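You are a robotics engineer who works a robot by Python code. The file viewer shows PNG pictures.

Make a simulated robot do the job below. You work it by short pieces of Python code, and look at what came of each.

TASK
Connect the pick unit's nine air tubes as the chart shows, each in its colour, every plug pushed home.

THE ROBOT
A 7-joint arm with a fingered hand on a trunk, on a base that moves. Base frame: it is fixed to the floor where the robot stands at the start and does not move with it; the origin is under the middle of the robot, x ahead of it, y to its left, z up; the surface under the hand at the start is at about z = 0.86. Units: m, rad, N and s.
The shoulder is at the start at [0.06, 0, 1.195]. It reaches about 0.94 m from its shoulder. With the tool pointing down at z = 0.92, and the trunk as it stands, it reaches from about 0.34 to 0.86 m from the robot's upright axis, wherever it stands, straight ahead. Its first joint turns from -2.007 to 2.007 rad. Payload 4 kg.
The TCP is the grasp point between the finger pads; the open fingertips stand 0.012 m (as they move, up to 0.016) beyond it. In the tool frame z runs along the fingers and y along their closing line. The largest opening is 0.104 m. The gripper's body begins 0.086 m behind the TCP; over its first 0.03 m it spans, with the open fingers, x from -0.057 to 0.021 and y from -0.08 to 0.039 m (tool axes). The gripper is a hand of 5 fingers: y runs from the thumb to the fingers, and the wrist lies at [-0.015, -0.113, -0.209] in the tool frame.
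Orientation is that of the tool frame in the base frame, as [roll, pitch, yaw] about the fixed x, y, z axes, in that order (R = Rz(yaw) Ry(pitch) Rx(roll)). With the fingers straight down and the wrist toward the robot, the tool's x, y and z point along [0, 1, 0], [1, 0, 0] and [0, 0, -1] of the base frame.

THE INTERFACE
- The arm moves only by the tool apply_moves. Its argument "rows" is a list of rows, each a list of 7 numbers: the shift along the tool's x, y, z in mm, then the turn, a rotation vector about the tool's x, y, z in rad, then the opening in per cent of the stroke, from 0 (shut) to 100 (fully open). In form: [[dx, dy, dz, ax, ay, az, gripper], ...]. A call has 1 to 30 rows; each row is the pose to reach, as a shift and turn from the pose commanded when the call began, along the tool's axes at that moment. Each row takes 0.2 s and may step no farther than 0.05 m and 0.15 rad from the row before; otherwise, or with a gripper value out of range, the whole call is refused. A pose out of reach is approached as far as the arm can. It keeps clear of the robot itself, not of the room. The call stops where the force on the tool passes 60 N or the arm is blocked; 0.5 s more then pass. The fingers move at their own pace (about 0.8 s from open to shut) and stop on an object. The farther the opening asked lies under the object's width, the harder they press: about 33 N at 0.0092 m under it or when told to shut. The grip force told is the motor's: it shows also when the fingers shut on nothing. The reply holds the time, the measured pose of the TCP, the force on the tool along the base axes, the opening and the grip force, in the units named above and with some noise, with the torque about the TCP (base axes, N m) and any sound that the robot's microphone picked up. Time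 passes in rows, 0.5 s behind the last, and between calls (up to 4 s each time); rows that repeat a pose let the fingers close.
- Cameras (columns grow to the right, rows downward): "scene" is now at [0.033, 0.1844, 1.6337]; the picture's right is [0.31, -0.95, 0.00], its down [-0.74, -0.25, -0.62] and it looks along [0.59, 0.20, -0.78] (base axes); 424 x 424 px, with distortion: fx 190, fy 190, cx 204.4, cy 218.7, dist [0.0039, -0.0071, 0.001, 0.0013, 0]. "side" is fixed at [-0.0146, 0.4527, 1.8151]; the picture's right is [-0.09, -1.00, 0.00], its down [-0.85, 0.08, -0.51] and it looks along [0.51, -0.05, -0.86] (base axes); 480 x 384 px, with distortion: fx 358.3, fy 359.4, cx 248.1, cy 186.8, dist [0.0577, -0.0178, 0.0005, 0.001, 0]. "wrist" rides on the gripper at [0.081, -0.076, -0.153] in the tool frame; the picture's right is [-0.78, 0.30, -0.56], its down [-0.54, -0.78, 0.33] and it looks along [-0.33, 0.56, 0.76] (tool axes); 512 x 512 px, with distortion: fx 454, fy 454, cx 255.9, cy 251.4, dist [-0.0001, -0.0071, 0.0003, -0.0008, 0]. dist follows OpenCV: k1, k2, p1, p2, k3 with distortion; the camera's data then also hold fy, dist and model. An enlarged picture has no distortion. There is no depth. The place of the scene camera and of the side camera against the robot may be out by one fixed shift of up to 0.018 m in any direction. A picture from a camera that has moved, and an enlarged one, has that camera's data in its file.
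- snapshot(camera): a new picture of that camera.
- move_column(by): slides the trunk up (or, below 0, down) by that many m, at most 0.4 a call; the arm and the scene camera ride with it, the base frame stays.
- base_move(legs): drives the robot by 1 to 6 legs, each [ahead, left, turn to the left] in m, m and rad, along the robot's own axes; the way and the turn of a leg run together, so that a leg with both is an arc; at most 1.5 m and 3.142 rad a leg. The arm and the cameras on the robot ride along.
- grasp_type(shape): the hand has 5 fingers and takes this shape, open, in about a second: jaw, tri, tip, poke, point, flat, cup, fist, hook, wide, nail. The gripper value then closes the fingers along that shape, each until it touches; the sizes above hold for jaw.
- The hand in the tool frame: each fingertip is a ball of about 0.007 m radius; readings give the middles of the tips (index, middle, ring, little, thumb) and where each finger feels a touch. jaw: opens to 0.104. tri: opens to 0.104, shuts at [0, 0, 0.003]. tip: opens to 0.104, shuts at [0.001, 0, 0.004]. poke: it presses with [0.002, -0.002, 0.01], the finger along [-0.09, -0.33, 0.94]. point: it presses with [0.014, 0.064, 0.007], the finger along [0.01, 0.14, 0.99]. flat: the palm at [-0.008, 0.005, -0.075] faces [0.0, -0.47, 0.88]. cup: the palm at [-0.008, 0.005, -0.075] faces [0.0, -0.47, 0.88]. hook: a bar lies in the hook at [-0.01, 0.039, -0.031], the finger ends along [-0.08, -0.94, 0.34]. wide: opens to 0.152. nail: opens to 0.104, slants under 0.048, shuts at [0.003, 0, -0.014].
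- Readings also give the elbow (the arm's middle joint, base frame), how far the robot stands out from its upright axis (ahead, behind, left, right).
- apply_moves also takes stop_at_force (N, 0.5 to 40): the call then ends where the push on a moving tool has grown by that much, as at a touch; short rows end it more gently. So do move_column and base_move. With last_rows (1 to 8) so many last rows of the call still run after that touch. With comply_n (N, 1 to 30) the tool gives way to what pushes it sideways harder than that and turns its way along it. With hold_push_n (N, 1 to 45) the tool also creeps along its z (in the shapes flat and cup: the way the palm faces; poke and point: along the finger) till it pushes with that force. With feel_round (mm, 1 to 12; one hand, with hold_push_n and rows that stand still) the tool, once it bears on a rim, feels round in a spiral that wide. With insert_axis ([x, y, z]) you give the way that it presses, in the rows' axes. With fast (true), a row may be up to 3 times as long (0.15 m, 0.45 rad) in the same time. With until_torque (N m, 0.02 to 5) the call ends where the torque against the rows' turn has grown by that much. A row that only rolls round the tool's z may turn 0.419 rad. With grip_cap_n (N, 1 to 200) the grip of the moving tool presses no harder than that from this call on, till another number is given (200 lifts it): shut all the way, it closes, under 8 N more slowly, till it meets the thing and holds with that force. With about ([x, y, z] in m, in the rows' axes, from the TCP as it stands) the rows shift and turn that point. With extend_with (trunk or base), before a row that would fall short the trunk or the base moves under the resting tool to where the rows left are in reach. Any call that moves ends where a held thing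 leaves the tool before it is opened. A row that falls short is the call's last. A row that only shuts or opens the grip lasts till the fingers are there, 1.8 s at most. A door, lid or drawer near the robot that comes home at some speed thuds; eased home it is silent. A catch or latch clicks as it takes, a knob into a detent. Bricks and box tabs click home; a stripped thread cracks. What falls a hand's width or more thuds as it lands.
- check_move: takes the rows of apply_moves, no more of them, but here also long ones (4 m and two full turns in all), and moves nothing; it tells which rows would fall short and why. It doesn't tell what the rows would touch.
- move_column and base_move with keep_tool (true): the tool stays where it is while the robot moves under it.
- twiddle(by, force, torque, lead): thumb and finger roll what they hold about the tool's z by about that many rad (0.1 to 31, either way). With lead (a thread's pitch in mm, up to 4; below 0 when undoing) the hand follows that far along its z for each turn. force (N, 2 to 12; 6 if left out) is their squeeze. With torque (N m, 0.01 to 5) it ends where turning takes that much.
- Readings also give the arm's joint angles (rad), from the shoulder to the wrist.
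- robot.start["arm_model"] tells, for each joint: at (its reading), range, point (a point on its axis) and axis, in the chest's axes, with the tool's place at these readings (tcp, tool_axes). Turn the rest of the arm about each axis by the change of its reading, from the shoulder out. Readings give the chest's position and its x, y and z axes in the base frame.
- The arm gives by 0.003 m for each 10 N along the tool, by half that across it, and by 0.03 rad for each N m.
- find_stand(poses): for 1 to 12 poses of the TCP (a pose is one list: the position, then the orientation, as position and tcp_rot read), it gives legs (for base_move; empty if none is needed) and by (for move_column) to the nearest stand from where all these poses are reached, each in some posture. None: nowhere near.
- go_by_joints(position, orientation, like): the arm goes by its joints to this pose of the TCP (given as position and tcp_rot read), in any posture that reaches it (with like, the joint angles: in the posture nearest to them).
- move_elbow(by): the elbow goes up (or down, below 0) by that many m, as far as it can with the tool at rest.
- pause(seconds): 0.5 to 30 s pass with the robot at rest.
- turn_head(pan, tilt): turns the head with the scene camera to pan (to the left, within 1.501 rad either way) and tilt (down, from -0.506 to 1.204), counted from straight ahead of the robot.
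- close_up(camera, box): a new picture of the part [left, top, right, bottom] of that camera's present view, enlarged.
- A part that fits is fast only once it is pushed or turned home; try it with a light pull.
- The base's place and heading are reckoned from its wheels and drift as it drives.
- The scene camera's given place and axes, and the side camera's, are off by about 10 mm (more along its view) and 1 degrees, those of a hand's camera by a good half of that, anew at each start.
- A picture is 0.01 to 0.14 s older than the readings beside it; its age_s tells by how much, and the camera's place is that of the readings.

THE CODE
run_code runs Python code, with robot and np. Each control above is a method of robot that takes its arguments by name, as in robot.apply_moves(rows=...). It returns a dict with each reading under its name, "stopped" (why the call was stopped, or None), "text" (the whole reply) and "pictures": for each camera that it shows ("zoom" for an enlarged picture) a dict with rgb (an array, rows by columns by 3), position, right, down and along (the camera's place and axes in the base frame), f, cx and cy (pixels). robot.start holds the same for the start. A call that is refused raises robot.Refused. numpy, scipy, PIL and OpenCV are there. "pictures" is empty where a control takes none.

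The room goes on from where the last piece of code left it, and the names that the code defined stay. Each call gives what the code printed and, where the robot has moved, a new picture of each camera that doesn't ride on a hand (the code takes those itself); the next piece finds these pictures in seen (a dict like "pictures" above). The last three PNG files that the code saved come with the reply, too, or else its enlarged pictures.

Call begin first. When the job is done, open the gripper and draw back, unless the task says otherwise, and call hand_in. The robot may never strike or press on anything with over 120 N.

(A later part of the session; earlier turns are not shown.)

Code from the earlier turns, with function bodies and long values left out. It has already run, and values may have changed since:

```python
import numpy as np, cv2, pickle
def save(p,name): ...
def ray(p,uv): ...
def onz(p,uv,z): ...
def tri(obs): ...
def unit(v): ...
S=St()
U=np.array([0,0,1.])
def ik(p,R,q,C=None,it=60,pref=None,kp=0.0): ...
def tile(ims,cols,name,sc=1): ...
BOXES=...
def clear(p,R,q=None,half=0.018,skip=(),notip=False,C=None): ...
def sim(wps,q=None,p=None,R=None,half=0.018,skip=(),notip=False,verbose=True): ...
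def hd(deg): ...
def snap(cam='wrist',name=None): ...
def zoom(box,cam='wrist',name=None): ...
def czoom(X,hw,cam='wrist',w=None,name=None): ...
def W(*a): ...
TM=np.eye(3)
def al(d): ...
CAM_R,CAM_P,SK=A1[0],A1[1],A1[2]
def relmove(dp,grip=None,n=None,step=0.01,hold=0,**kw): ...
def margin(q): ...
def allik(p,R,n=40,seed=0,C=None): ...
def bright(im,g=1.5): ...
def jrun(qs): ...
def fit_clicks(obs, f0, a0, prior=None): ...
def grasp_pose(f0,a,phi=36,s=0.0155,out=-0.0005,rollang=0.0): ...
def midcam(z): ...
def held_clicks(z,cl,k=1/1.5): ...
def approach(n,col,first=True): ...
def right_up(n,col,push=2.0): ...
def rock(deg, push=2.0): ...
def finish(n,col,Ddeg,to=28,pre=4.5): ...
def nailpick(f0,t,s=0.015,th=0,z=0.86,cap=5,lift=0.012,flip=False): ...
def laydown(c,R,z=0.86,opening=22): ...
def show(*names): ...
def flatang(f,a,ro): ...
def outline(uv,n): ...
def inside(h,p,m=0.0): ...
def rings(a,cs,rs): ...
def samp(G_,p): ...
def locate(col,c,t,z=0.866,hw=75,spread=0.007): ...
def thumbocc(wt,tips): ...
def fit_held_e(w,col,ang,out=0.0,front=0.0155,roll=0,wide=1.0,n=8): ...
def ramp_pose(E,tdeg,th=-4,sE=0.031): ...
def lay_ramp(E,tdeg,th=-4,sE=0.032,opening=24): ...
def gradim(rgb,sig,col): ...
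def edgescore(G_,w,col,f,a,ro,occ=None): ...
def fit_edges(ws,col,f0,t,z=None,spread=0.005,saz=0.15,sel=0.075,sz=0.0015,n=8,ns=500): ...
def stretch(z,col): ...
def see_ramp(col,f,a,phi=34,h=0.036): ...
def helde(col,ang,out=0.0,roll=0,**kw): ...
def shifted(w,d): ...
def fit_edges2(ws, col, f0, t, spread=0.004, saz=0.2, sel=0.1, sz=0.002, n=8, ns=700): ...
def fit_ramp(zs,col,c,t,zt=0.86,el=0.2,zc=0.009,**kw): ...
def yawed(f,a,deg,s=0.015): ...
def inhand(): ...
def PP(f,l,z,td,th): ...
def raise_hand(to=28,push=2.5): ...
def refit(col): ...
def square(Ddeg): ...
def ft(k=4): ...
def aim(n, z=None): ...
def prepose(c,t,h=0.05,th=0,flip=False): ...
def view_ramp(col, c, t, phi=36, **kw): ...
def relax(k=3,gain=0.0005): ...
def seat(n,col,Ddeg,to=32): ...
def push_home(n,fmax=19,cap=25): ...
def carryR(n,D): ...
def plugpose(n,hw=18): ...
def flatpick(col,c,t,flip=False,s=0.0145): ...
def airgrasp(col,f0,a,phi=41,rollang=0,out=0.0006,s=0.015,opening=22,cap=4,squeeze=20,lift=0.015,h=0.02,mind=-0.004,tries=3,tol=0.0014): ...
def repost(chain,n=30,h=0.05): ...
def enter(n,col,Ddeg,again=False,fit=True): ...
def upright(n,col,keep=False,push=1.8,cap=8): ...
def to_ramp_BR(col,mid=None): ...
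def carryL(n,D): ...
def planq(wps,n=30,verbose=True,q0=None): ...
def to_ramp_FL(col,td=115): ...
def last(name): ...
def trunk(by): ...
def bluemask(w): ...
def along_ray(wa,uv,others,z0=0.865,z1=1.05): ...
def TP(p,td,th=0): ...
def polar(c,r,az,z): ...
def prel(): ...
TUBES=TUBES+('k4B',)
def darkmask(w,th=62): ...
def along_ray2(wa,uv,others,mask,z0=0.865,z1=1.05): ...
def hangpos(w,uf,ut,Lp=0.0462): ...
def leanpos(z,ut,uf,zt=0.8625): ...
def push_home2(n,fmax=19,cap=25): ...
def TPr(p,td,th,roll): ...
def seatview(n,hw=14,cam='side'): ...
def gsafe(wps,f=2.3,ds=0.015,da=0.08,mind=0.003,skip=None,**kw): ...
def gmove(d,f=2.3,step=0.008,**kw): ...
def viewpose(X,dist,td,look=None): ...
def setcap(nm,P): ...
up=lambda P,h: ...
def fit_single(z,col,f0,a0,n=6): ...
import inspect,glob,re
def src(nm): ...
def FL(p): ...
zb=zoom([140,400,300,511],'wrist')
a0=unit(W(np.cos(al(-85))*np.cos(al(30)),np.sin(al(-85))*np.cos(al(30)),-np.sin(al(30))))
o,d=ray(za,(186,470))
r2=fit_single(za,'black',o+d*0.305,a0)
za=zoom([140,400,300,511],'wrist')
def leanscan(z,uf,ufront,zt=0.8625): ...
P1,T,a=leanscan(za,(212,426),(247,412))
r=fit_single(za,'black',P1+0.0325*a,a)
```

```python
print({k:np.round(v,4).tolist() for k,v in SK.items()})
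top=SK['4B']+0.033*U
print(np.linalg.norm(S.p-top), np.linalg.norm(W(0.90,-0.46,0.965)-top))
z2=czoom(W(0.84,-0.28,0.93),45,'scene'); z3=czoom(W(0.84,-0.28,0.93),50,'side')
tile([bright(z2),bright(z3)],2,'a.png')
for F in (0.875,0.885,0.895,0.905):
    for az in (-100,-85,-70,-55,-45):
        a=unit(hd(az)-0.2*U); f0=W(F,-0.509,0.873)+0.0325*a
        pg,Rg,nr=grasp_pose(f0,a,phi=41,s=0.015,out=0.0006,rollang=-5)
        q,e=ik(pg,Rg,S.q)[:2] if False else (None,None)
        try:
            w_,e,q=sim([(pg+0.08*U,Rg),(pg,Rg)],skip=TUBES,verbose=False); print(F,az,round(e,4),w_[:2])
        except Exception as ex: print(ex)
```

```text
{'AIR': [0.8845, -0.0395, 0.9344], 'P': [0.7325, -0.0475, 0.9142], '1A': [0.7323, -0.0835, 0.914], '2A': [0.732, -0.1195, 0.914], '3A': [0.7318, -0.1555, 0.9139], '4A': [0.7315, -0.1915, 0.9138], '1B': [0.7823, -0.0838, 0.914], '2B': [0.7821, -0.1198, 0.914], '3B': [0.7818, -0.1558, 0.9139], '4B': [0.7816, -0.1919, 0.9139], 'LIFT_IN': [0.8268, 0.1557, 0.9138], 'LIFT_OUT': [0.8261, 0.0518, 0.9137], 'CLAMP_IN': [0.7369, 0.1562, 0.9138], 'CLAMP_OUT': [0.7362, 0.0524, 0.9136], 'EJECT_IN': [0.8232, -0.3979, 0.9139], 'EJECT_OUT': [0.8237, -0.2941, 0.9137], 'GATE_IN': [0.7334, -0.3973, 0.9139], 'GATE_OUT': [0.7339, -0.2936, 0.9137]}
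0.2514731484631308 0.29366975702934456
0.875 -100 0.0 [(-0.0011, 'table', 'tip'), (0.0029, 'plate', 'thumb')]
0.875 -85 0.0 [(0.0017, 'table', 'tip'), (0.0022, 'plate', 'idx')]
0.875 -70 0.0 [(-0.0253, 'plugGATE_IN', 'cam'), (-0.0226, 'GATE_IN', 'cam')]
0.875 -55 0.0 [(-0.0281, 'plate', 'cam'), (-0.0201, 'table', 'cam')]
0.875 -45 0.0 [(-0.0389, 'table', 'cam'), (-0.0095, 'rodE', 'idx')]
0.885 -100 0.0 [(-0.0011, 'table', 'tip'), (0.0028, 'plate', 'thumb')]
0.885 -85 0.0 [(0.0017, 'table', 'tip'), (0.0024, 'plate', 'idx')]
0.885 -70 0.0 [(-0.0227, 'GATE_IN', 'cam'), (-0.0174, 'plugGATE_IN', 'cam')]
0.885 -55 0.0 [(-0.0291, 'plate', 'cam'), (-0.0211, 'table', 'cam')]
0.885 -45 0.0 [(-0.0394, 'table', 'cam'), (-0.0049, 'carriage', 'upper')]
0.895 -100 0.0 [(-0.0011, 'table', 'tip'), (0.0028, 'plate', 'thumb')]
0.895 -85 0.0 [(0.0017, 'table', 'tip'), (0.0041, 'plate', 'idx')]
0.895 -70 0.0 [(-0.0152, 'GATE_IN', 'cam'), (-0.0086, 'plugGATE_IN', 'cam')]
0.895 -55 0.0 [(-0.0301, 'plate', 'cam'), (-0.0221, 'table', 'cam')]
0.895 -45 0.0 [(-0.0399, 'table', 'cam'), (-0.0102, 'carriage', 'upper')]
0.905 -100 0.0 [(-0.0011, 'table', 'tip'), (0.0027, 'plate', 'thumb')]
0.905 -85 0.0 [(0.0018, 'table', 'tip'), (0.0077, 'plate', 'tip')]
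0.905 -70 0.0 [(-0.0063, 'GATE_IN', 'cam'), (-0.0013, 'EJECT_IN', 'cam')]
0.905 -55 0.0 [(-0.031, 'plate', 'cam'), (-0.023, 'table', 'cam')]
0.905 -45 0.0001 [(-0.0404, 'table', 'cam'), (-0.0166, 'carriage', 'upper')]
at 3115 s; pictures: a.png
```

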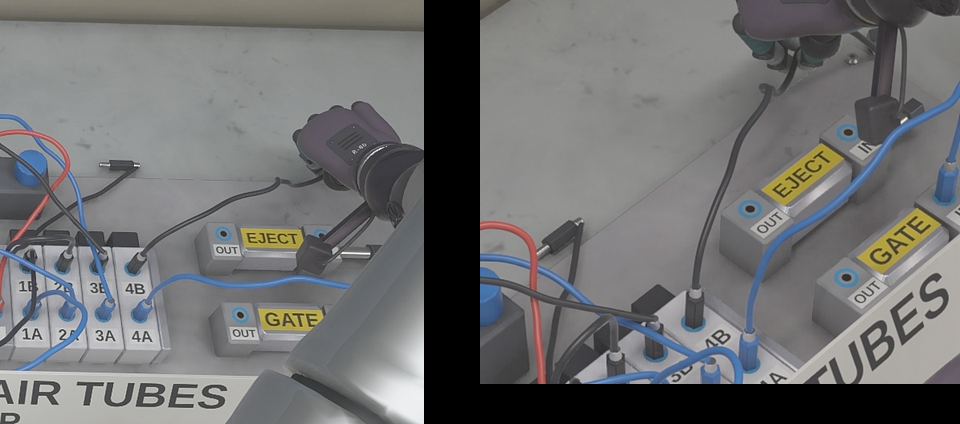

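```python
src('allik'); src('ik'); src('sim'); src('simq'); src('margin')
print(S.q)
```

```text
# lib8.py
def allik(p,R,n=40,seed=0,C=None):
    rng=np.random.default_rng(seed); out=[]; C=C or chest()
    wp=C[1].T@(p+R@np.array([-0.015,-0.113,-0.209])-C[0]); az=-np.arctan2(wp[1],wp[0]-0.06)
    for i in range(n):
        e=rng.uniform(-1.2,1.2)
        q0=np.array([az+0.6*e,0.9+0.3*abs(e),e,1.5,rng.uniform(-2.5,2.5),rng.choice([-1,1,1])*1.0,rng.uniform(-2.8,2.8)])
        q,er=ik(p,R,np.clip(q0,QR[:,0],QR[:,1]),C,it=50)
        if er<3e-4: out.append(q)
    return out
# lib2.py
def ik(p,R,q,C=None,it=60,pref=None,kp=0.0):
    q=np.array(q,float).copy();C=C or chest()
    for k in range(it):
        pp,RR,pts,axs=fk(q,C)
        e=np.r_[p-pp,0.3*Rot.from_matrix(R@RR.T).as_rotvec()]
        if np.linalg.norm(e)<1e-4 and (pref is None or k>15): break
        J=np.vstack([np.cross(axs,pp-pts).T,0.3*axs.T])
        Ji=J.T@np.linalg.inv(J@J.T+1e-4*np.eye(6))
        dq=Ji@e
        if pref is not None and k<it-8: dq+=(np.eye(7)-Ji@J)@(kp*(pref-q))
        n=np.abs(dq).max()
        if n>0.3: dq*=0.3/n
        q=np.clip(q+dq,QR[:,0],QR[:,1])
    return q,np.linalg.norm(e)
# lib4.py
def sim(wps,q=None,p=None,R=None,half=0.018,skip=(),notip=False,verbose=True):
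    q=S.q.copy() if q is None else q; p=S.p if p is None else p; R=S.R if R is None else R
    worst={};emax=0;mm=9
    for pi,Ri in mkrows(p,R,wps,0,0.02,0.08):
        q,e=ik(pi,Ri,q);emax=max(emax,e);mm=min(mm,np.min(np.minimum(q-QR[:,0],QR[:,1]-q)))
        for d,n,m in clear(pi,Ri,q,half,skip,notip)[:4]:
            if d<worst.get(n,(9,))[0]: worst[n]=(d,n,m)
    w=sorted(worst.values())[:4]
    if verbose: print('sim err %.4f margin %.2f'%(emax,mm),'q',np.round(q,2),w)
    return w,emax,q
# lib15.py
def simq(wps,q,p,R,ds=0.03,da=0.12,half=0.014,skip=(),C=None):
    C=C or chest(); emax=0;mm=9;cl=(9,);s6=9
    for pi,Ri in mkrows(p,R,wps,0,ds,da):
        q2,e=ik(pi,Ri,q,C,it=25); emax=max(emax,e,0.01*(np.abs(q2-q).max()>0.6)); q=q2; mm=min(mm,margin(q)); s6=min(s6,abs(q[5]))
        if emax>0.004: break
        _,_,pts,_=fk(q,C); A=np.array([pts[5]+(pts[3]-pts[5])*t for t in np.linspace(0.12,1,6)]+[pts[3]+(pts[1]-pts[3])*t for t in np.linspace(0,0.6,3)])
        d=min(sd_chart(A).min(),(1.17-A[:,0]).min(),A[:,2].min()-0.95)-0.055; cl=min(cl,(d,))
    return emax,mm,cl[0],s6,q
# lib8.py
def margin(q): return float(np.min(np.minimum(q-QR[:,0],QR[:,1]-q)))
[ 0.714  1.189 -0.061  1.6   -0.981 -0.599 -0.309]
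at 3115 s; pictures: none, as the robot has not moved
```

```python
def reach(fe,az,phi=41,roll=-5,n=12):
    a=unit(hd(az)-0.2*U); f0=W(*fe)+0.0325*a
    pg,Rg,nr=grasp_pose(f0,a,phi=phi,s=0.015,out=0.0006,rollang=roll)
    qs=allik(pg,Rg,n=n)
    if not qs: return None
    q=max(qs,key=margin); return np.round(q,2),round(margin(q),2),[(round(d,4),a_,b_) for d,a_,b_ in clear(pg,Rg,q,0.018,TUBES,False)[:3]], np.round(pg+Rg@W(0.081,-0.076,-0.153),3)
for az in (-100,-85,-70,-55,-45): print('R',az,reach((0.905,-0.509,0.873),az))
for L in (-0.3,-0.42,-0.48):
    for az in (-45,-20,0,20,45): print('B',L,az,reach((0.913,L,0.873),az))
```

```text
R -100 (array([ 0.76,  1.45,  0.  ,  1.12, -0.58, -0.13, -0.21]), 1.09, [(-0.0011, 'table', 'tip'), (0.0027, 'plate', 'thumb'), (0.0274, 'rodE', 'thumb')], array([ 0.85 , -0.392,  0.97 ]))
R -85 (array([ 0.75,  1.45, -0.02,  1.17, -0.48, -0.29, -0.55]), 1.14, [(0.0018, 'table', 'tip'), (0.0077, 'plate', 'tip'), (0.0161, 'EJECT_IN', 'cam')], array([ 0.825, -0.392,  0.95 ]))
R -70 (array([ 0.62,  1.52, -0.29,  1.22, -0.57, -0.72, -0.61]), 1.18, [(-0.0063, 'GATE_IN', 'cam'), (-0.0013, 'EJECT_IN', 'cam'), (0.0005, 'plugGATE_IN', 'cam')], array([ 0.78 , -0.414,  0.912]))
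R -55 (array([ 1.15,  1.69,  0.3 ,  0.98, -1.59, -0.88, -0.93]), 0.81, [(-0.031, 'plate', 'cam'), (-0.023, 'table', 'cam'), (-0.0147, 'rodG', 'cam')], array([ 0.744, -0.497,  0.864]))
R -45 (array([ 1.07,  1.92,  0.12,  0.4 , -1.86, -1.35, -0.63]), 0.37, [(-0.0404, 'table', 'cam'), (-0.0147, 'carriage', 'upper'), (0.0047, 'plate', 'idx')], array([ 0.755, -0.564,  0.848]))
B -0.3 -45 (array([0.84, 1.92, 0.43, 0.39, 0.48, 1.69, 2.5 ]), 0.32, [(-0.0321, 'plate', 'cam'), (-0.0241, 'table', 'cam'), (-0.0131, 'carriage', 'upper')], array([ 0.86 , -0.452,  0.863]))
B -0.3 -20 (array([0.84, 1.93, 0.44, 0.37, 0.49, 1.7 , 2.49]), 0.31, [(-0.0343, 'plate', 'cam'), (-0.0263, 'table', 'cam'), (-0.015, 'carriage', 'upper')], array([ 0.86 , -0.452,  0.861]))
B -0.3 0 (array([0.84, 1.92, 0.44, 0.38, 0.48, 1.69, 2.5 ]), 0.31, [(-0.0333, 'plate', 'cam'), (-0.0253, 'table', 'cam'), (-0.0141, 'carriage', 'upper')], array([ 0.86 , -0.452,  0.862]))
B -0.3 20 (array([0.84, 1.9 , 0.43, 0.41, 0.48, 1.67, 2.5 ]), 0.34, [(-0.0293, 'plate', 'cam'), (-0.0213, 'table', 'cam'), (-0.0107, 'carriage', 'upper')], array([ 0.86 , -0.452,  0.866]))
B -0.3 45 (array([0.82, 1.83, 0.37, 0.51, 0.47, 1.58, 2.56]), 0.43, [(-0.0107, 'plate', 'cam'), (-0.0027, 'table', 'cam'), (0.0006, 'rodE', 'cam')], array([ 0.86 , -0.452,  0.883]))
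B -0.42 -45 None
B -0.42 -20 None
B -0.42 0 None
B -0.42 20 None
B -0.42 45 None
B -0.48 -45 None
B -0.48 -20 None
B -0.48 0 None
B -0.48 20 None
B -0.48 45 None
at 3115 s; pictures: none, as the robot has not moved
```

```python
import subprocess
print(TM); F,L=TM[0].copy(),TM[1].copy(); print(hd(0),hd(90),U)
for az_ in (-100,-85,-70,-55,-45): print('R',az_,reach((0.905,-0.509,0.873),az_))
for l_ in (-0.3,-0.42,-0.48):
    for az_ in (-45,-20,0,20,45): print('B',l_,az_,reach((0.913,l_,0.873),az_))
```

```text
[[1. 0. 0.]
 [0. 1. 0.]
 [0. 0. 1.]]
[1. 0. 0.] [0. 1. 0.] [0. 0. 1.]
R -100 (array([ 0.7 ,  1.45, -0.04,  1.16,  0.14, -0.2 , -0.87]), 1.13, [(0.0006, 'table', 'tip'), (0.0024, 'plate', 'thumb'), (0.0259, 'rodE', 'thumb')], array([ 0.857, -0.381,  0.958]))
R -85 (array([ 0.82,  1.46,  0.06,  1.14, -0.72, -0.22, -0.38]), 1.11, [(0.0006, 'table', 'tip'), (0.0074, 'plate', 'tip'), (0.0248, 'EJECT_IN', 'cam')], array([ 0.825, -0.398,  0.958]))
R -70 (array([ 0.95,  1.49,  0.2 ,  1.07, -1.57, -0.26,  0.09]), 1.01, [(0.0006, 'table', 'tip'), (0.0035, 'plate', 'tip'), (0.0252, 'EJECT_IN', 'cam')], array([ 0.799, -0.422,  0.958]))
R -55 (array([ 0.92,  1.52,  0.09,  0.96, -1.89, -0.51,  0.3 ]), 0.93, [(0.0006, 'table', 'tip'), (0.0012, 'plate', 'tip'), (0.0314, 'plugGATE_IN', 'cam')], array([ 0.78 , -0.453,  0.958]))
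R -45 (array([ 0.92,  1.56,  0.06,  0.86, -2.04, -0.66,  0.33]), 0.82, [(0.0006, 'table', 'tip'), (0.0011, 'plate', 'tip'), (0.0402, 'rodG', 'cam')], array([ 0.772, -0.475,  0.958]))
B -0.3 -45 (array([ 0.81,  1.39,  0.3 ,  1.49, -1.09, -0.34, -0.69]), 1.15, [(-0.0049, 'plate', 'tip'), (0.0006, 'table', 'tip'), (0.0291, 'EJECT_OUT', 'thumb')], array([ 0.78 , -0.266,  0.958]))
B -0.3 -20 (array([ 0.76,  1.41,  0.19,  1.32, -1.95, -0.57, -0.12]), 0.91, [(-0.0045, 'plate', 'tip'), (0.0006, 'table', 'tip'), (0.031, 'GATE', 'cam')], array([ 0.778, -0.325,  0.958]))
B -0.3 0 (array([ 0.65,  1.46,  0.02,  1.14, -2.13, -0.88, -0.09]), 0.73, [(-0.0022, 'plate', 'idx'), (0.0006, 'table', 'tip'), (0.0248, 'plugGATE_IN', 'cam')], array([ 0.795, -0.37 ,  0.958]))
B -0.3 20 (array([ 0.56,  1.53, -0.13,  0.94, -2.22, -1.17, -0.17]), 0.64, [(-0.0068, 'plate', 'tip'), (0.0006, 'table', 'tip'), (0.0249, 'EJECT_IN', 'cam')], array([ 0.826, -0.406,  0.958]))
B -0.3 45 (array([ 0.49,  1.65, -0.25,  0.66, -2.35, -1.46, -0.31]), 0.51, [(-0.0074, 'plate', 'tip'), (0.0006, 'table', 'tip'), (0.0238, 'EJECT_OUT', 'idx')], array([ 0.879, -0.433,  0.958]))
B -0.42 -45 (array([ 0.88,  1.45,  0.18,  1.18, -1.81, -0.46,  0.03]), 1.05, [(-0.0049, 'plate', 'tip'), (0.0006, 'table', 'tip'), (0.0059, 'plugGATE_IN', 'cam')], array([ 0.78 , -0.386,  0.958]))
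B -0.42 -20 (array([ 0.85,  1.53,  0.1 ,  0.94, -2.21, -0.82,  0.15]), 0.65, [(-0.0045, 'plate', 'tip'), (0.0006, 'table', 'tip'), (0.0307, 'plugGATE_IN', 'cam')], array([ 0.778, -0.445,  0.958]))
B -0.42 0 (array([ 0.75,  1.64, -0.13,  0.67, -2.19, -1.18,  0.06]), 0.64, [(-0.0022, 'plate', 'idx'), (0.0006, 'table', 'tip'), (0.0372, 'carriage', 'upper')], array([ 0.795, -0.49 ,  0.958]))
B -0.42 20 (array([ 0.78,  1.83,  0.07,  0.24, -2.58, -1.49,  0.06]), 0.2, [(-0.0068, 'plate', 'tip'), (0.0006, 'table', 'tip'), (0.0039, 'carriage', 'upper')], array([ 0.826, -0.526,  0.958]))
B -0.42 45 None
B -0.48 -45 (array([ 0.89,  1.52,  0.09,  0.96, -1.98, -0.59,  0.26]), 0.88, [(-0.0049, 'plate', 'tip'), (0.0006, 'table', 'tip'), (0.0277, 'plugGATE_IN', 'cam')], array([ 0.78 , -0.446,  0.958]))
B -0.48 -20 (array([ 0.85,  1.65, -0.07,  0.64, -2.15, -1.02,  0.25]), 0.6, [(-0.0045, 'plate', 'tip'), (0.0006, 'table', 'tip'), (0.0332, 'carriage', 'upper')], array([ 0.778, -0.505,  0.958]))
B -0.48 0 None
B -0.48 20 None
B -0.48 45 None
at 3115 s; pictures: none, as the robot has not moved
```

```python
gmove(W(0.009,-0.008,-0.001),step=0.003); za=zoom([140,400,300,511],'wrist'); print(S.p)
gmove(W(0.009,0.005,0.0),step=0.003); zb=zoom([140,400,300,511],'wrist'); print(S.p)
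tile([stretch(za,'black'),stretch(zb,'black')],2,'a.png')
```

```text
[ 0.9016 -0.4246  0.9296]
[ 0.9111 -0.418   0.9284]
at 3119 s; pictures: scene, side, a.png
```

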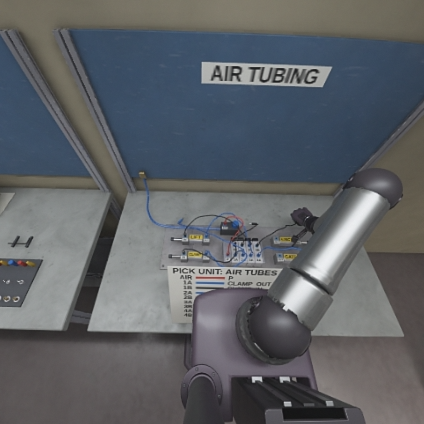

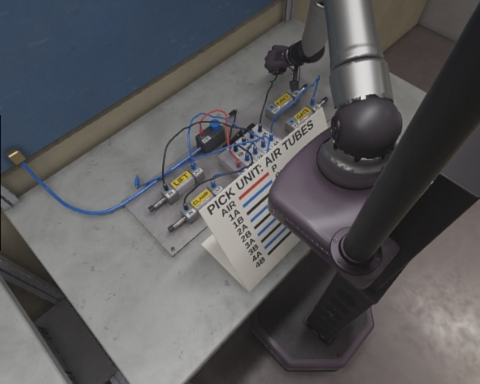

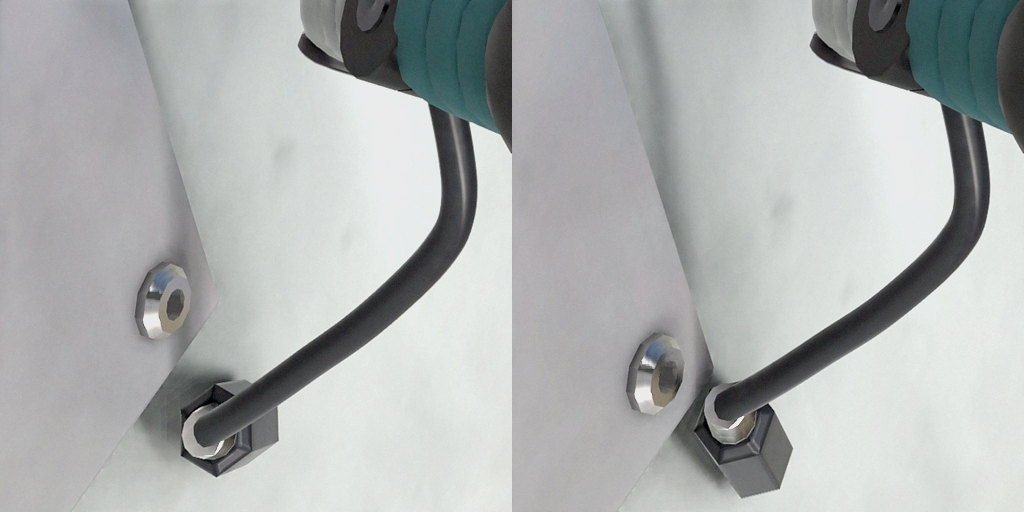

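```python
print('corner',onz(zb,(203,372),0.868),'edge',onz(zb,(140,470),0.868))
P1,T_,a_=leanscan(zb,(215,405),(249,466))
r=fit_single(zb,'black',P1+0.0325*a_,a_); save(r[-1],'a.png')
```

```text
corner [ 0.9149 -0.5133  0.868 ] edge [ 0.8954 -0.5141  0.868 ]
ferrule [ 0.9096 -0.5133  0.874 ] tip [ 0.9253 -0.5552  0.8625] az -69 el -14
score 0.38 tip [ 0.9222 -0.5485  0.8633] ferrule [ 0.9056 -0.5078  0.8777] az -68 el -18 pinch 0.103
score 0.37 tip [ 0.9332 -0.5648  0.8536] ferrule [ 0.9164 -0.5234  0.8654] az -68 el -15 pinch 0.123
score 0.36 tip [ 0.9226 -0.5485  0.8624] ferrule [ 0.9058 -0.5082  0.8775] az -67 el -19 pinch 0.104
at 3119 s; pictures: a.png
```

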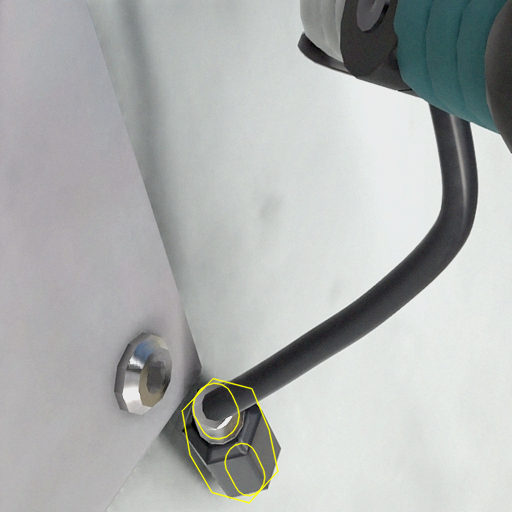

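```python
gmove(W(0.0,0.0015,-0.007),step=0.002); za=zoom([140,400,300,511],'wrist'); print(S.p)
gmove(W(0.0,0.0,-0.006),step=0.002); zb=zoom([140,400,300,511],'wrist'); print(S.p)
tile([stretch(za,'black'),stretch(zb,'black')],2,'a.png')
```

```text
[ 0.9109 -0.4185  0.9225]
[ 0.9102 -0.4183  0.9175]
at 3121 s; pictures: scene, side, a.png
```

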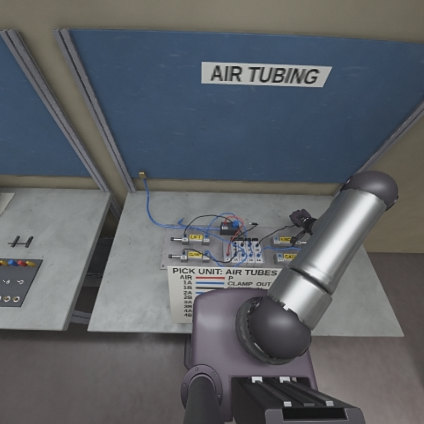

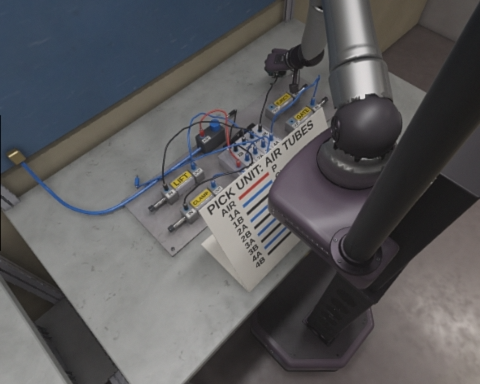

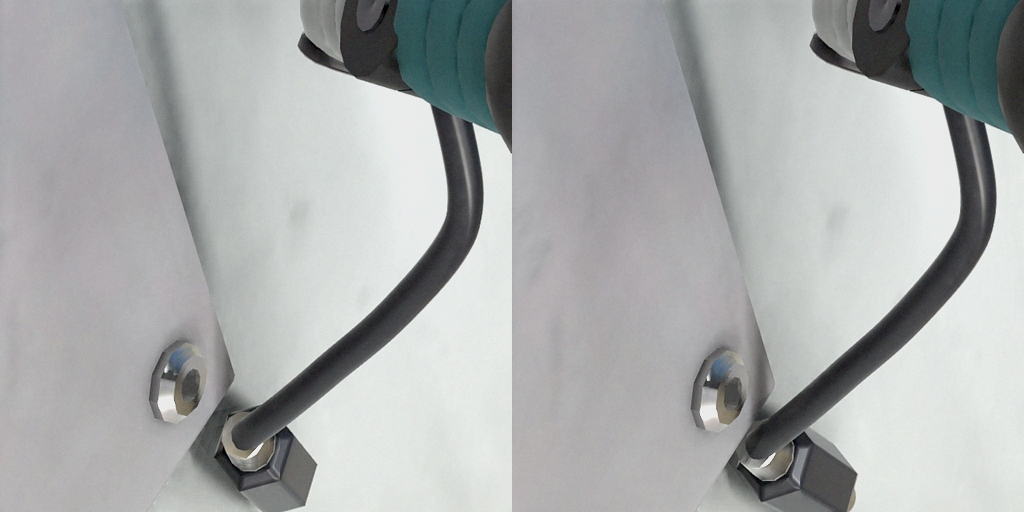

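```python
print('corner',onz(za,(234,378),0.868),onz(zb,(263,386),0.868),'edge',onz(zb,(200,490),0.868))
P1,T_,a_=leanscan(za,(243,436),(281,480))
P1,T_,a_=leanscan(zb,(250,453),(310,480))
for h_ in (0.866,0.869,0.872): print(h_,onz(zb,(250,453),h_))
```

```text
corner [ 0.9148 -0.512   0.868 ] [ 0.9144 -0.5121  0.868 ] edge [ 0.8943 -0.5127  0.868 ]
ferrule [ 0.9069 -0.5147  0.8739] tip [ 0.9261 -0.5551  0.8625] az -65 el -14
ferrule [ 0.9056 -0.5172  0.8693] tip [ 0.9296 -0.5561  0.8624] az -58 el -9
0.866 [ 0.9088 -0.5219  0.866 ]
0.869 [ 0.9059 -0.5176  0.869 ]
0.872 [ 0.903  -0.5133  0.872 ]
at 3121 s; pictures: none, as the robot has not moved
```

```python
gmove(W(0.003,0.0,0.012),step=0.003)
gmove(W(-0.001,0.007,0.0),step=0.003); za=zoom([140,400,300,511],'wrist'); print(S.p)
gmove(W(0.0,0.002,-0.008),step=0.002); zb=zoom([140,400,300,511],'wrist'); print(S.p)
tile([stretch(za,'black'),stretch(zb,'black')],2,'a.png')
```

```text
[ 0.9132 -0.4119  0.9285]
[ 0.9127 -0.4093  0.9215]
at 3125 s; pictures: scene, side, a.png
```

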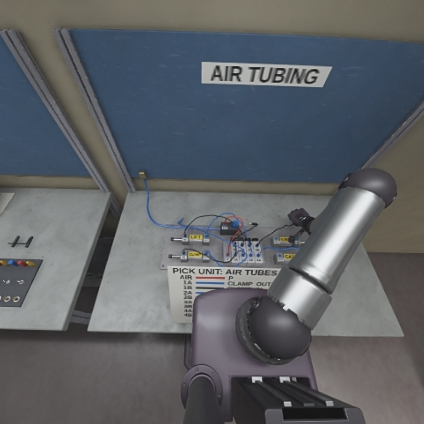

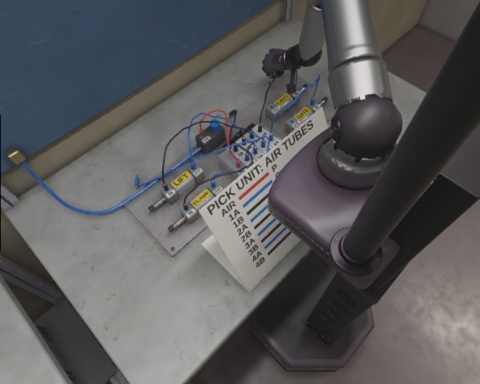

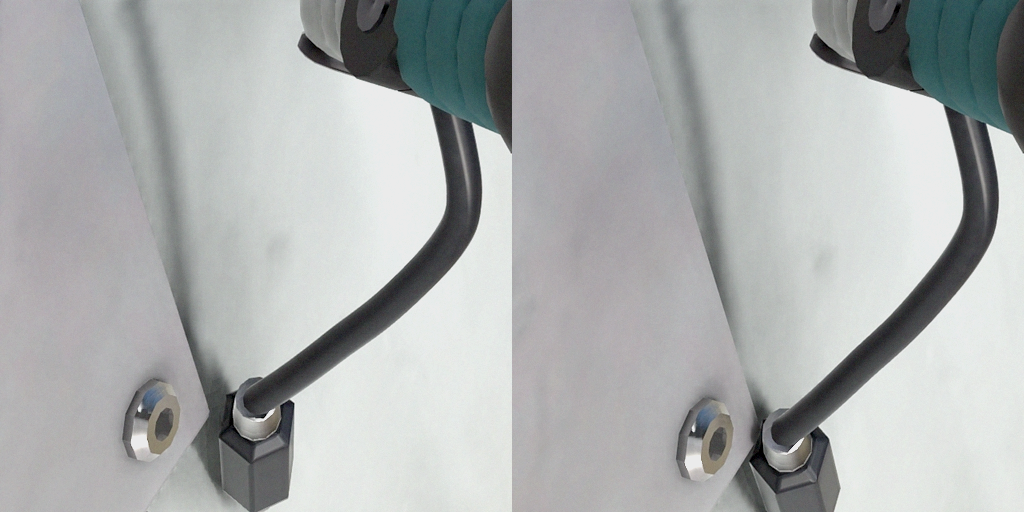

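```python
print('corner',onz(za,(210,413),0.868),onz(zb,(246,430),0.868),'edge',onz(zb,(200,490),0.868))
P1,T_,a_=leanscan(za,(256,398),(257,482))
P1,T_,a_=leanscan(zb,(273,430),(294,510))
for h_ in (0.869,0.872,0.875): print(h_,onz(zb,(273,430),h_))
```

```text
corner [ 0.9138 -0.5131  0.868 ] [ 0.9128 -0.5108  0.868 ] edge [ 0.8991 -0.5088  0.868 ]
ferrule [ 0.9146 -0.5072  0.8786] tip [ 0.9225 -0.5498  0.8625] az -80 el -20
ferrule [ 0.9125 -0.5085  0.8742] tip [ 0.9232 -0.5519  0.8626] az -76 el -15
0.869 [ 0.9179 -0.5161  0.869 ]
0.872 [ 0.9148 -0.5117  0.872 ]
0.875 [ 0.9117 -0.5073  0.875 ]
at 3125 s; pictures: none, as the robot has not moved
```

```python
gmove(W(0.0,0.0,0.005),step=0.003)
gmove(W(-0.006,0.002,0.0),step=0.003); za=zoom([140,400,300,511],'wrist'); print(S.p)
gmove(W(0.0,0.001,-0.006),step=0.002); zb=zoom([140,400,300,511],'wrist'); print(S.p)
tile([stretch(za,'black'),stretch(zb,'black')],2,'a.png')
```

```text
[ 0.9062 -0.4057  0.9252]
[ 0.9061 -0.4073  0.9209]
at 3128 s; pictures: scene, side, a.png
```

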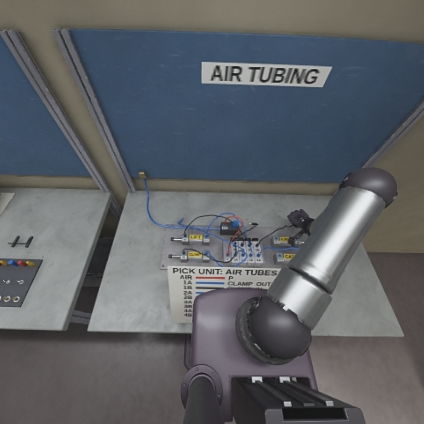

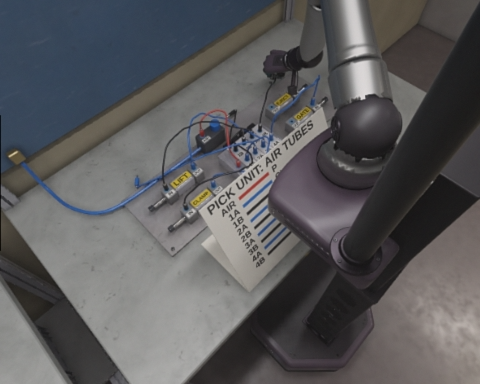

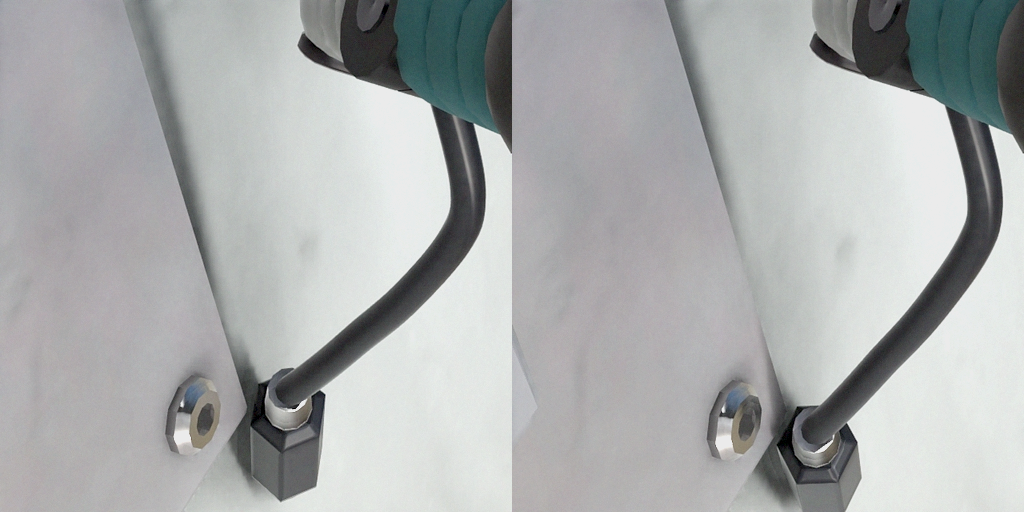

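```python
print('corner',onz(za,(248,410),0.868),onz(zb,(272,414),0.868))
P1,T_,a_=leanscan(za,(287,389),(285,468))
P1,T_,a_=leanscan(zb,(303,430),(318,503))
for h_ in (0.869,0.872,0.875): print(h_,onz(zb,(303,430),h_))
zz=czoom(W(0.915,-0.525,0.87),25,'side'); save(bright(zz),'a.png')
```

```text
corner [ 0.9155 -0.5146  0.868 ] [ 0.9129 -0.5097  0.868 ]
ferrule [ 0.9147 -0.5052  0.8791] tip [ 0.9234 -0.5474  0.8624] az -78 el -21
ferrule [ 0.9113 -0.5092  0.8753] tip [ 0.9228 -0.5521  0.8624] az -75 el -16
0.869 [ 0.9181 -0.5189  0.869 ]
0.872 [ 0.9148 -0.5143  0.872 ]
0.875 [ 0.9116 -0.5097  0.875 ]
at 3128 s; pictures: a.png
```

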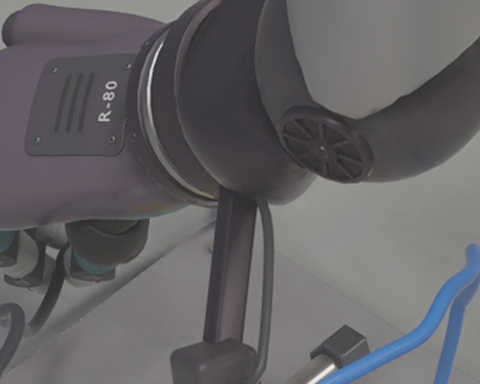

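```python
gmove(W(0.0,0.0,0.006),step=0.003)
gmove(W(-0.009,0.0,0.0),step=0.003); za=zoom([140,400,300,511],'wrist'); print(S.p)
tile([stretch(za,'black')],1,'a.png')
```

```text
[ 0.899  -0.4058  0.9259]
at 3130 s; pictures: scene, side, a.png
```

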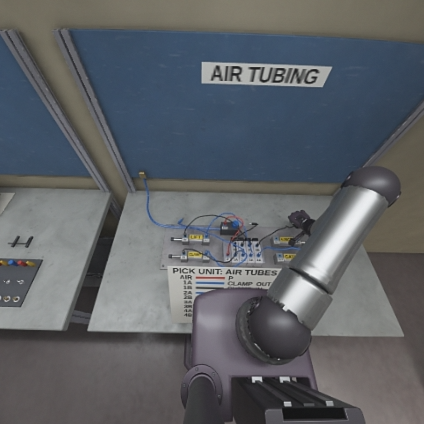

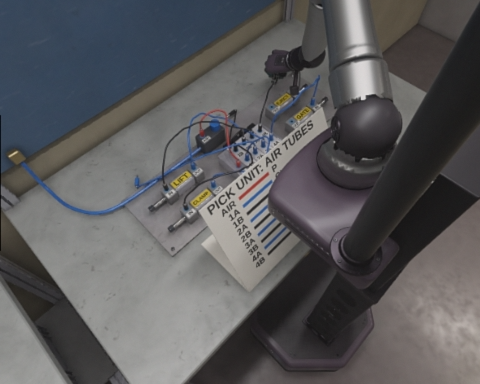

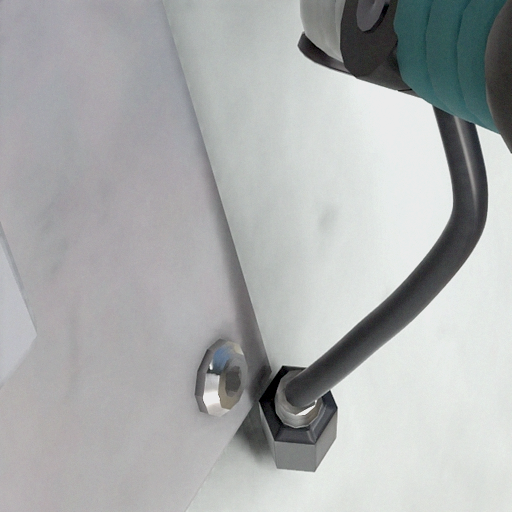

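```python
print('corner',onz(za,(272,372),0.868))
P1,T_,a_=leanscan(za,(296,391),(302,435))
gmove(W(-0.002,0.0025,-0.007),step=0.002); zb=zoom([140,400,300,511],'wrist'); print(S.p)
tile([stretch(zb,'black')],1,'a.png')
```

```text
corner [ 0.9142 -0.5119  0.868 ]
ferrule [ 0.9052 -0.503   0.8805] tip [ 0.922  -0.5421  0.8626] az -67 el -23
[ 0.8944 -0.4036  0.9202]
at 3132 s; pictures: scene, side, a.png
```

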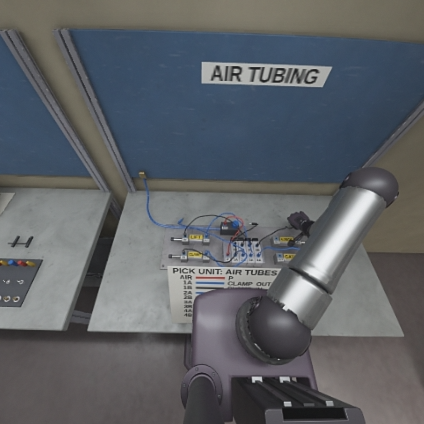

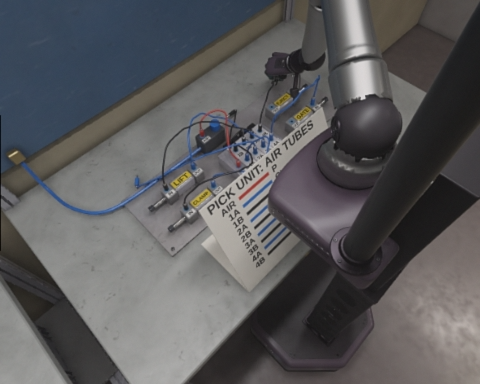

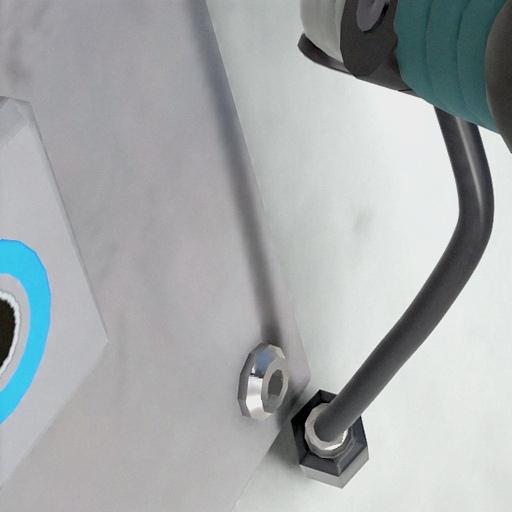

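```python
print('corner',onz(zb,(311,377),0.868))
P1,T_,a_=leanscan(zb,(324,425),(336,452))
gmove(W(0.003,-0.004,0.0),step=0.002); za=zoom([140,400,300,511],'wrist'); print(S.p)
tile([stretch(za,'black')],1,'a.png')
```

```text
corner [ 0.9132 -0.5122  0.868 ]
ferrule [ 0.9003 -0.5061  0.8792] tip [ 0.9209 -0.5439  0.8624] az -61 el -21
[ 0.8985 -0.4072  0.9189]
at 3133 s; pictures: scene, side, a.png
```

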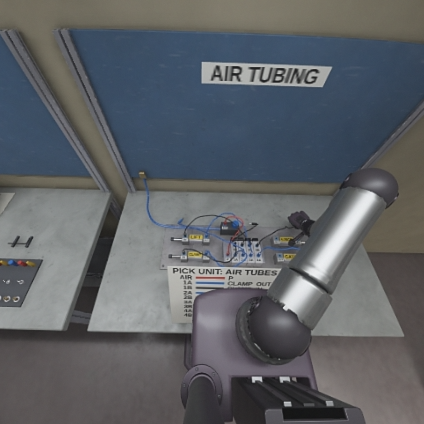

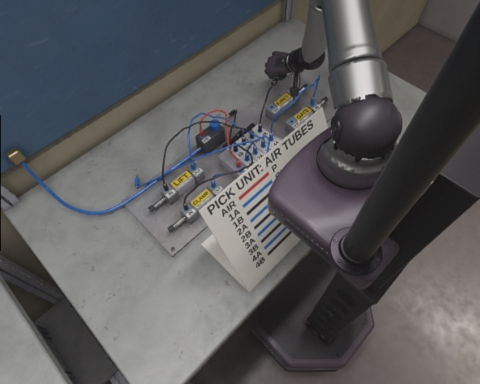

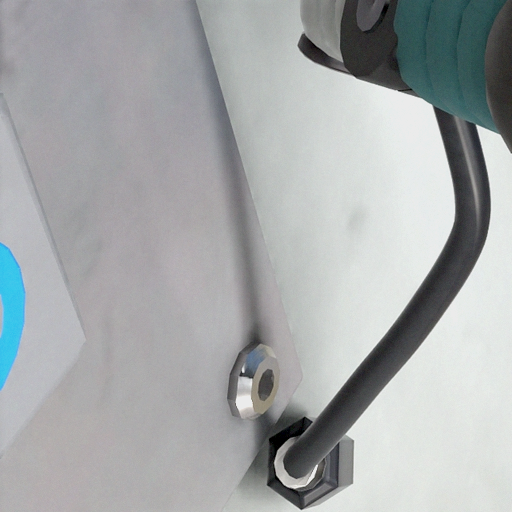

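```python
print('corner',onz(za,(301,377),0.868))
P1,T_,a_=leanscan(za,(296,463),(321,466))
gmove(W(0.002,0.0,0.004),step=0.002); gmove(W(0.006,0.001,0.0),step=0.002); zb=zoom([140,400,300,511],'wrist'); print(S.p)
tile([stretch(zb,'black')],1,'a.png')
```

```text
corner [ 0.9169 -0.5148  0.868 ]
ferrule [ 0.8986 -0.5117  0.8782] tip [ 0.9239 -0.547   0.8625] az -54 el -20
[ 0.9061 -0.4061  0.9224]
at 3135 s; pictures: scene, side, a.png
```

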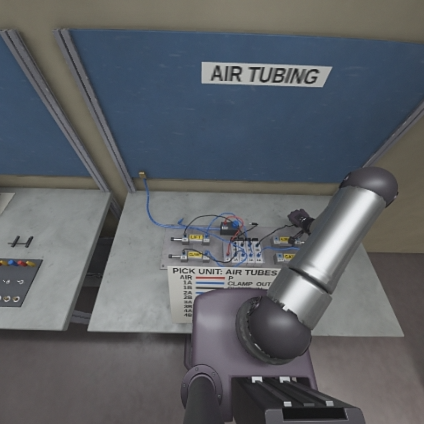

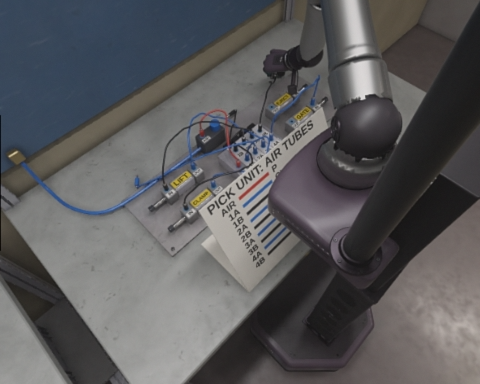

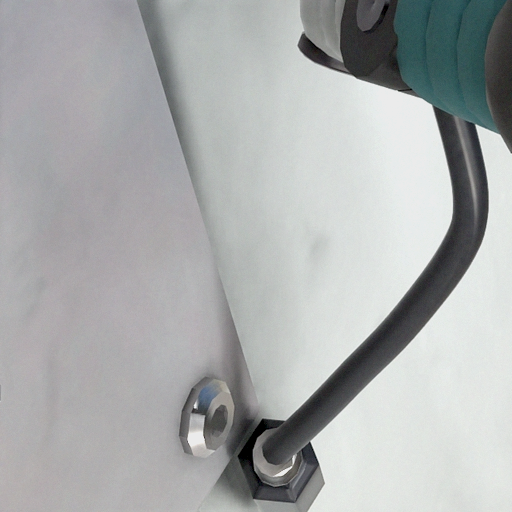

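```python
relmove(0*U,n=1,hold=3); print(S.f)
gmove(0*U,grip=12,n=1,hold=2); gmove(0*U,grip=26,n=1,hold=2)
w=snap('wrist'); zb=zoom([140,400,300,511],'wrist'); print(S.p,S.w)
tile([bright(w),stretch(zb,'black')],2,'a.png')
```

```text
[ 0.1955 -0.0655 -0.17  ]
[ 0.9062 -0.406   0.9224] 0.026
at 3139 s; pictures: scene, side, a.png
```

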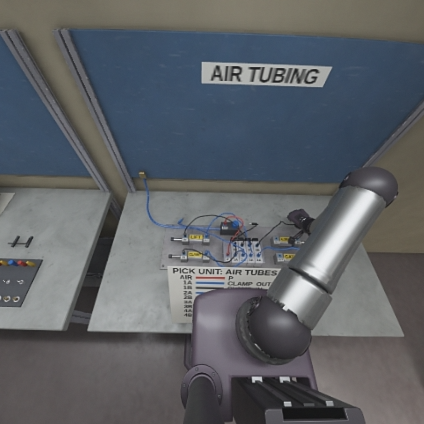

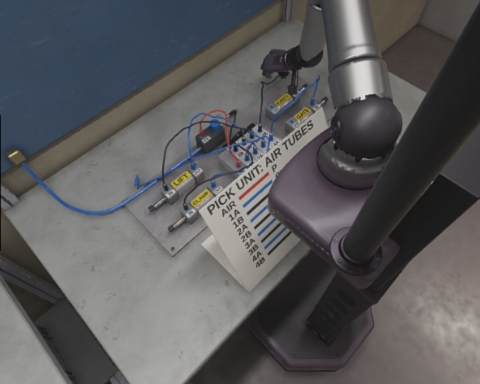

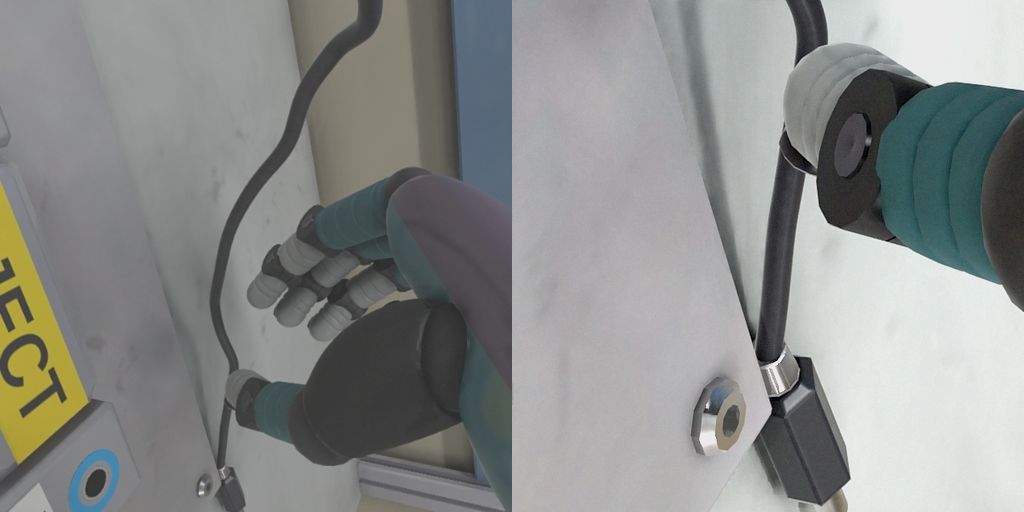

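```python
wa=snap('wrist')
gmove(W(0,0,0.03),step=0.008); wb=snap('wrist')
gsafe([TP((0.92,-0.47,0.975),-75,10)]); wc=snap('wrist')
tile([bright(wb),bright(wc)],2,'a.png'); print(BOXES['plate'],S.q)
```

```text
((0.675, -0.51, 0.85), (0.922, 0.272, 0.868)) [ 0.733  1.173 -0.129  1.271 -1.827 -0.597  0.962]
at 3144 s; pictures: scene, side, a.png
```

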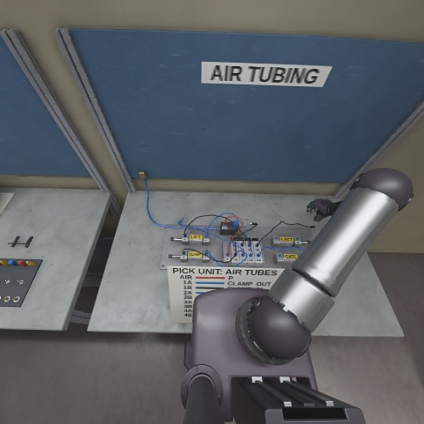

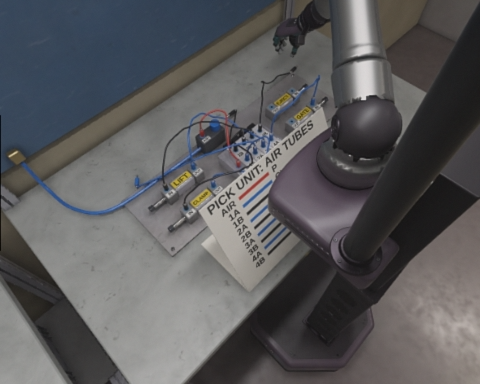

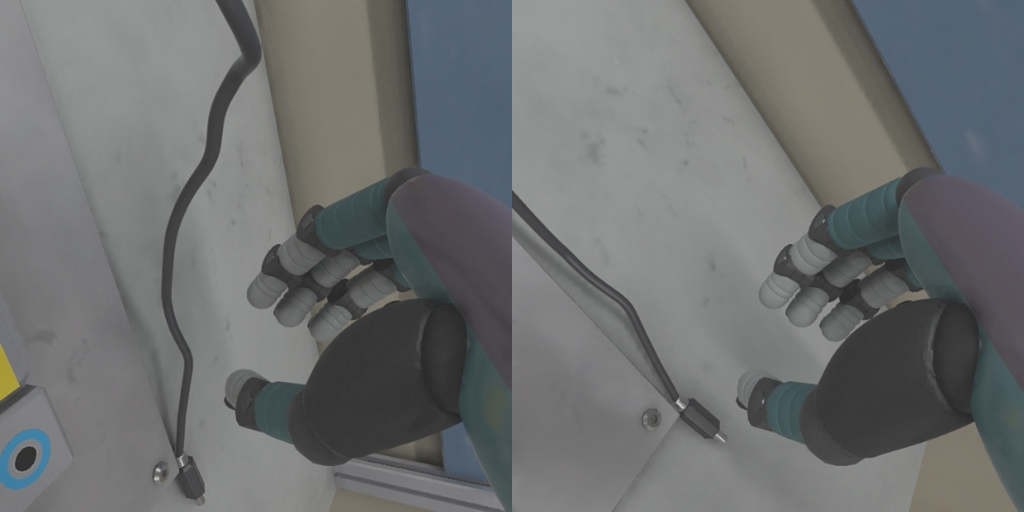

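```python
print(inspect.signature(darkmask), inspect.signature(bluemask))
for uv in [(165,398),(150,368),(135,338),(118,305),(95,285),(70,265),(40,233),(10,200)]:
    print(uv,along_ray2(wc,uv,[wa,wb],darkmask,0.86,0.96))
print(tri([wb,wc],[(182,456),(166,400)]) if True else '')
```

```text
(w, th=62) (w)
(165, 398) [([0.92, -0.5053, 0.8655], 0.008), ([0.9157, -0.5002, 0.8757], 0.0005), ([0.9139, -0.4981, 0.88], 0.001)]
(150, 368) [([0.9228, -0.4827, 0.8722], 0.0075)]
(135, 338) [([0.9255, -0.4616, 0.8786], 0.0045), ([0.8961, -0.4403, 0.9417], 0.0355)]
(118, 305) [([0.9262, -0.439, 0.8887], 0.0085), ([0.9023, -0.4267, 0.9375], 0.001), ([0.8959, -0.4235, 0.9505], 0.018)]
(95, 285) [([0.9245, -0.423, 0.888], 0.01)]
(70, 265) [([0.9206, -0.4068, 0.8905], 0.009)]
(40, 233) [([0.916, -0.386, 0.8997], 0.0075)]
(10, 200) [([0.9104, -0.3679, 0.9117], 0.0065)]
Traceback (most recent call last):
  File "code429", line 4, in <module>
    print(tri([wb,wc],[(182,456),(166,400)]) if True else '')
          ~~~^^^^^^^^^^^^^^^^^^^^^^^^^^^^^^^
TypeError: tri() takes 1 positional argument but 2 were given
at 3144 s; pictures: none, as the robot has not moved
```

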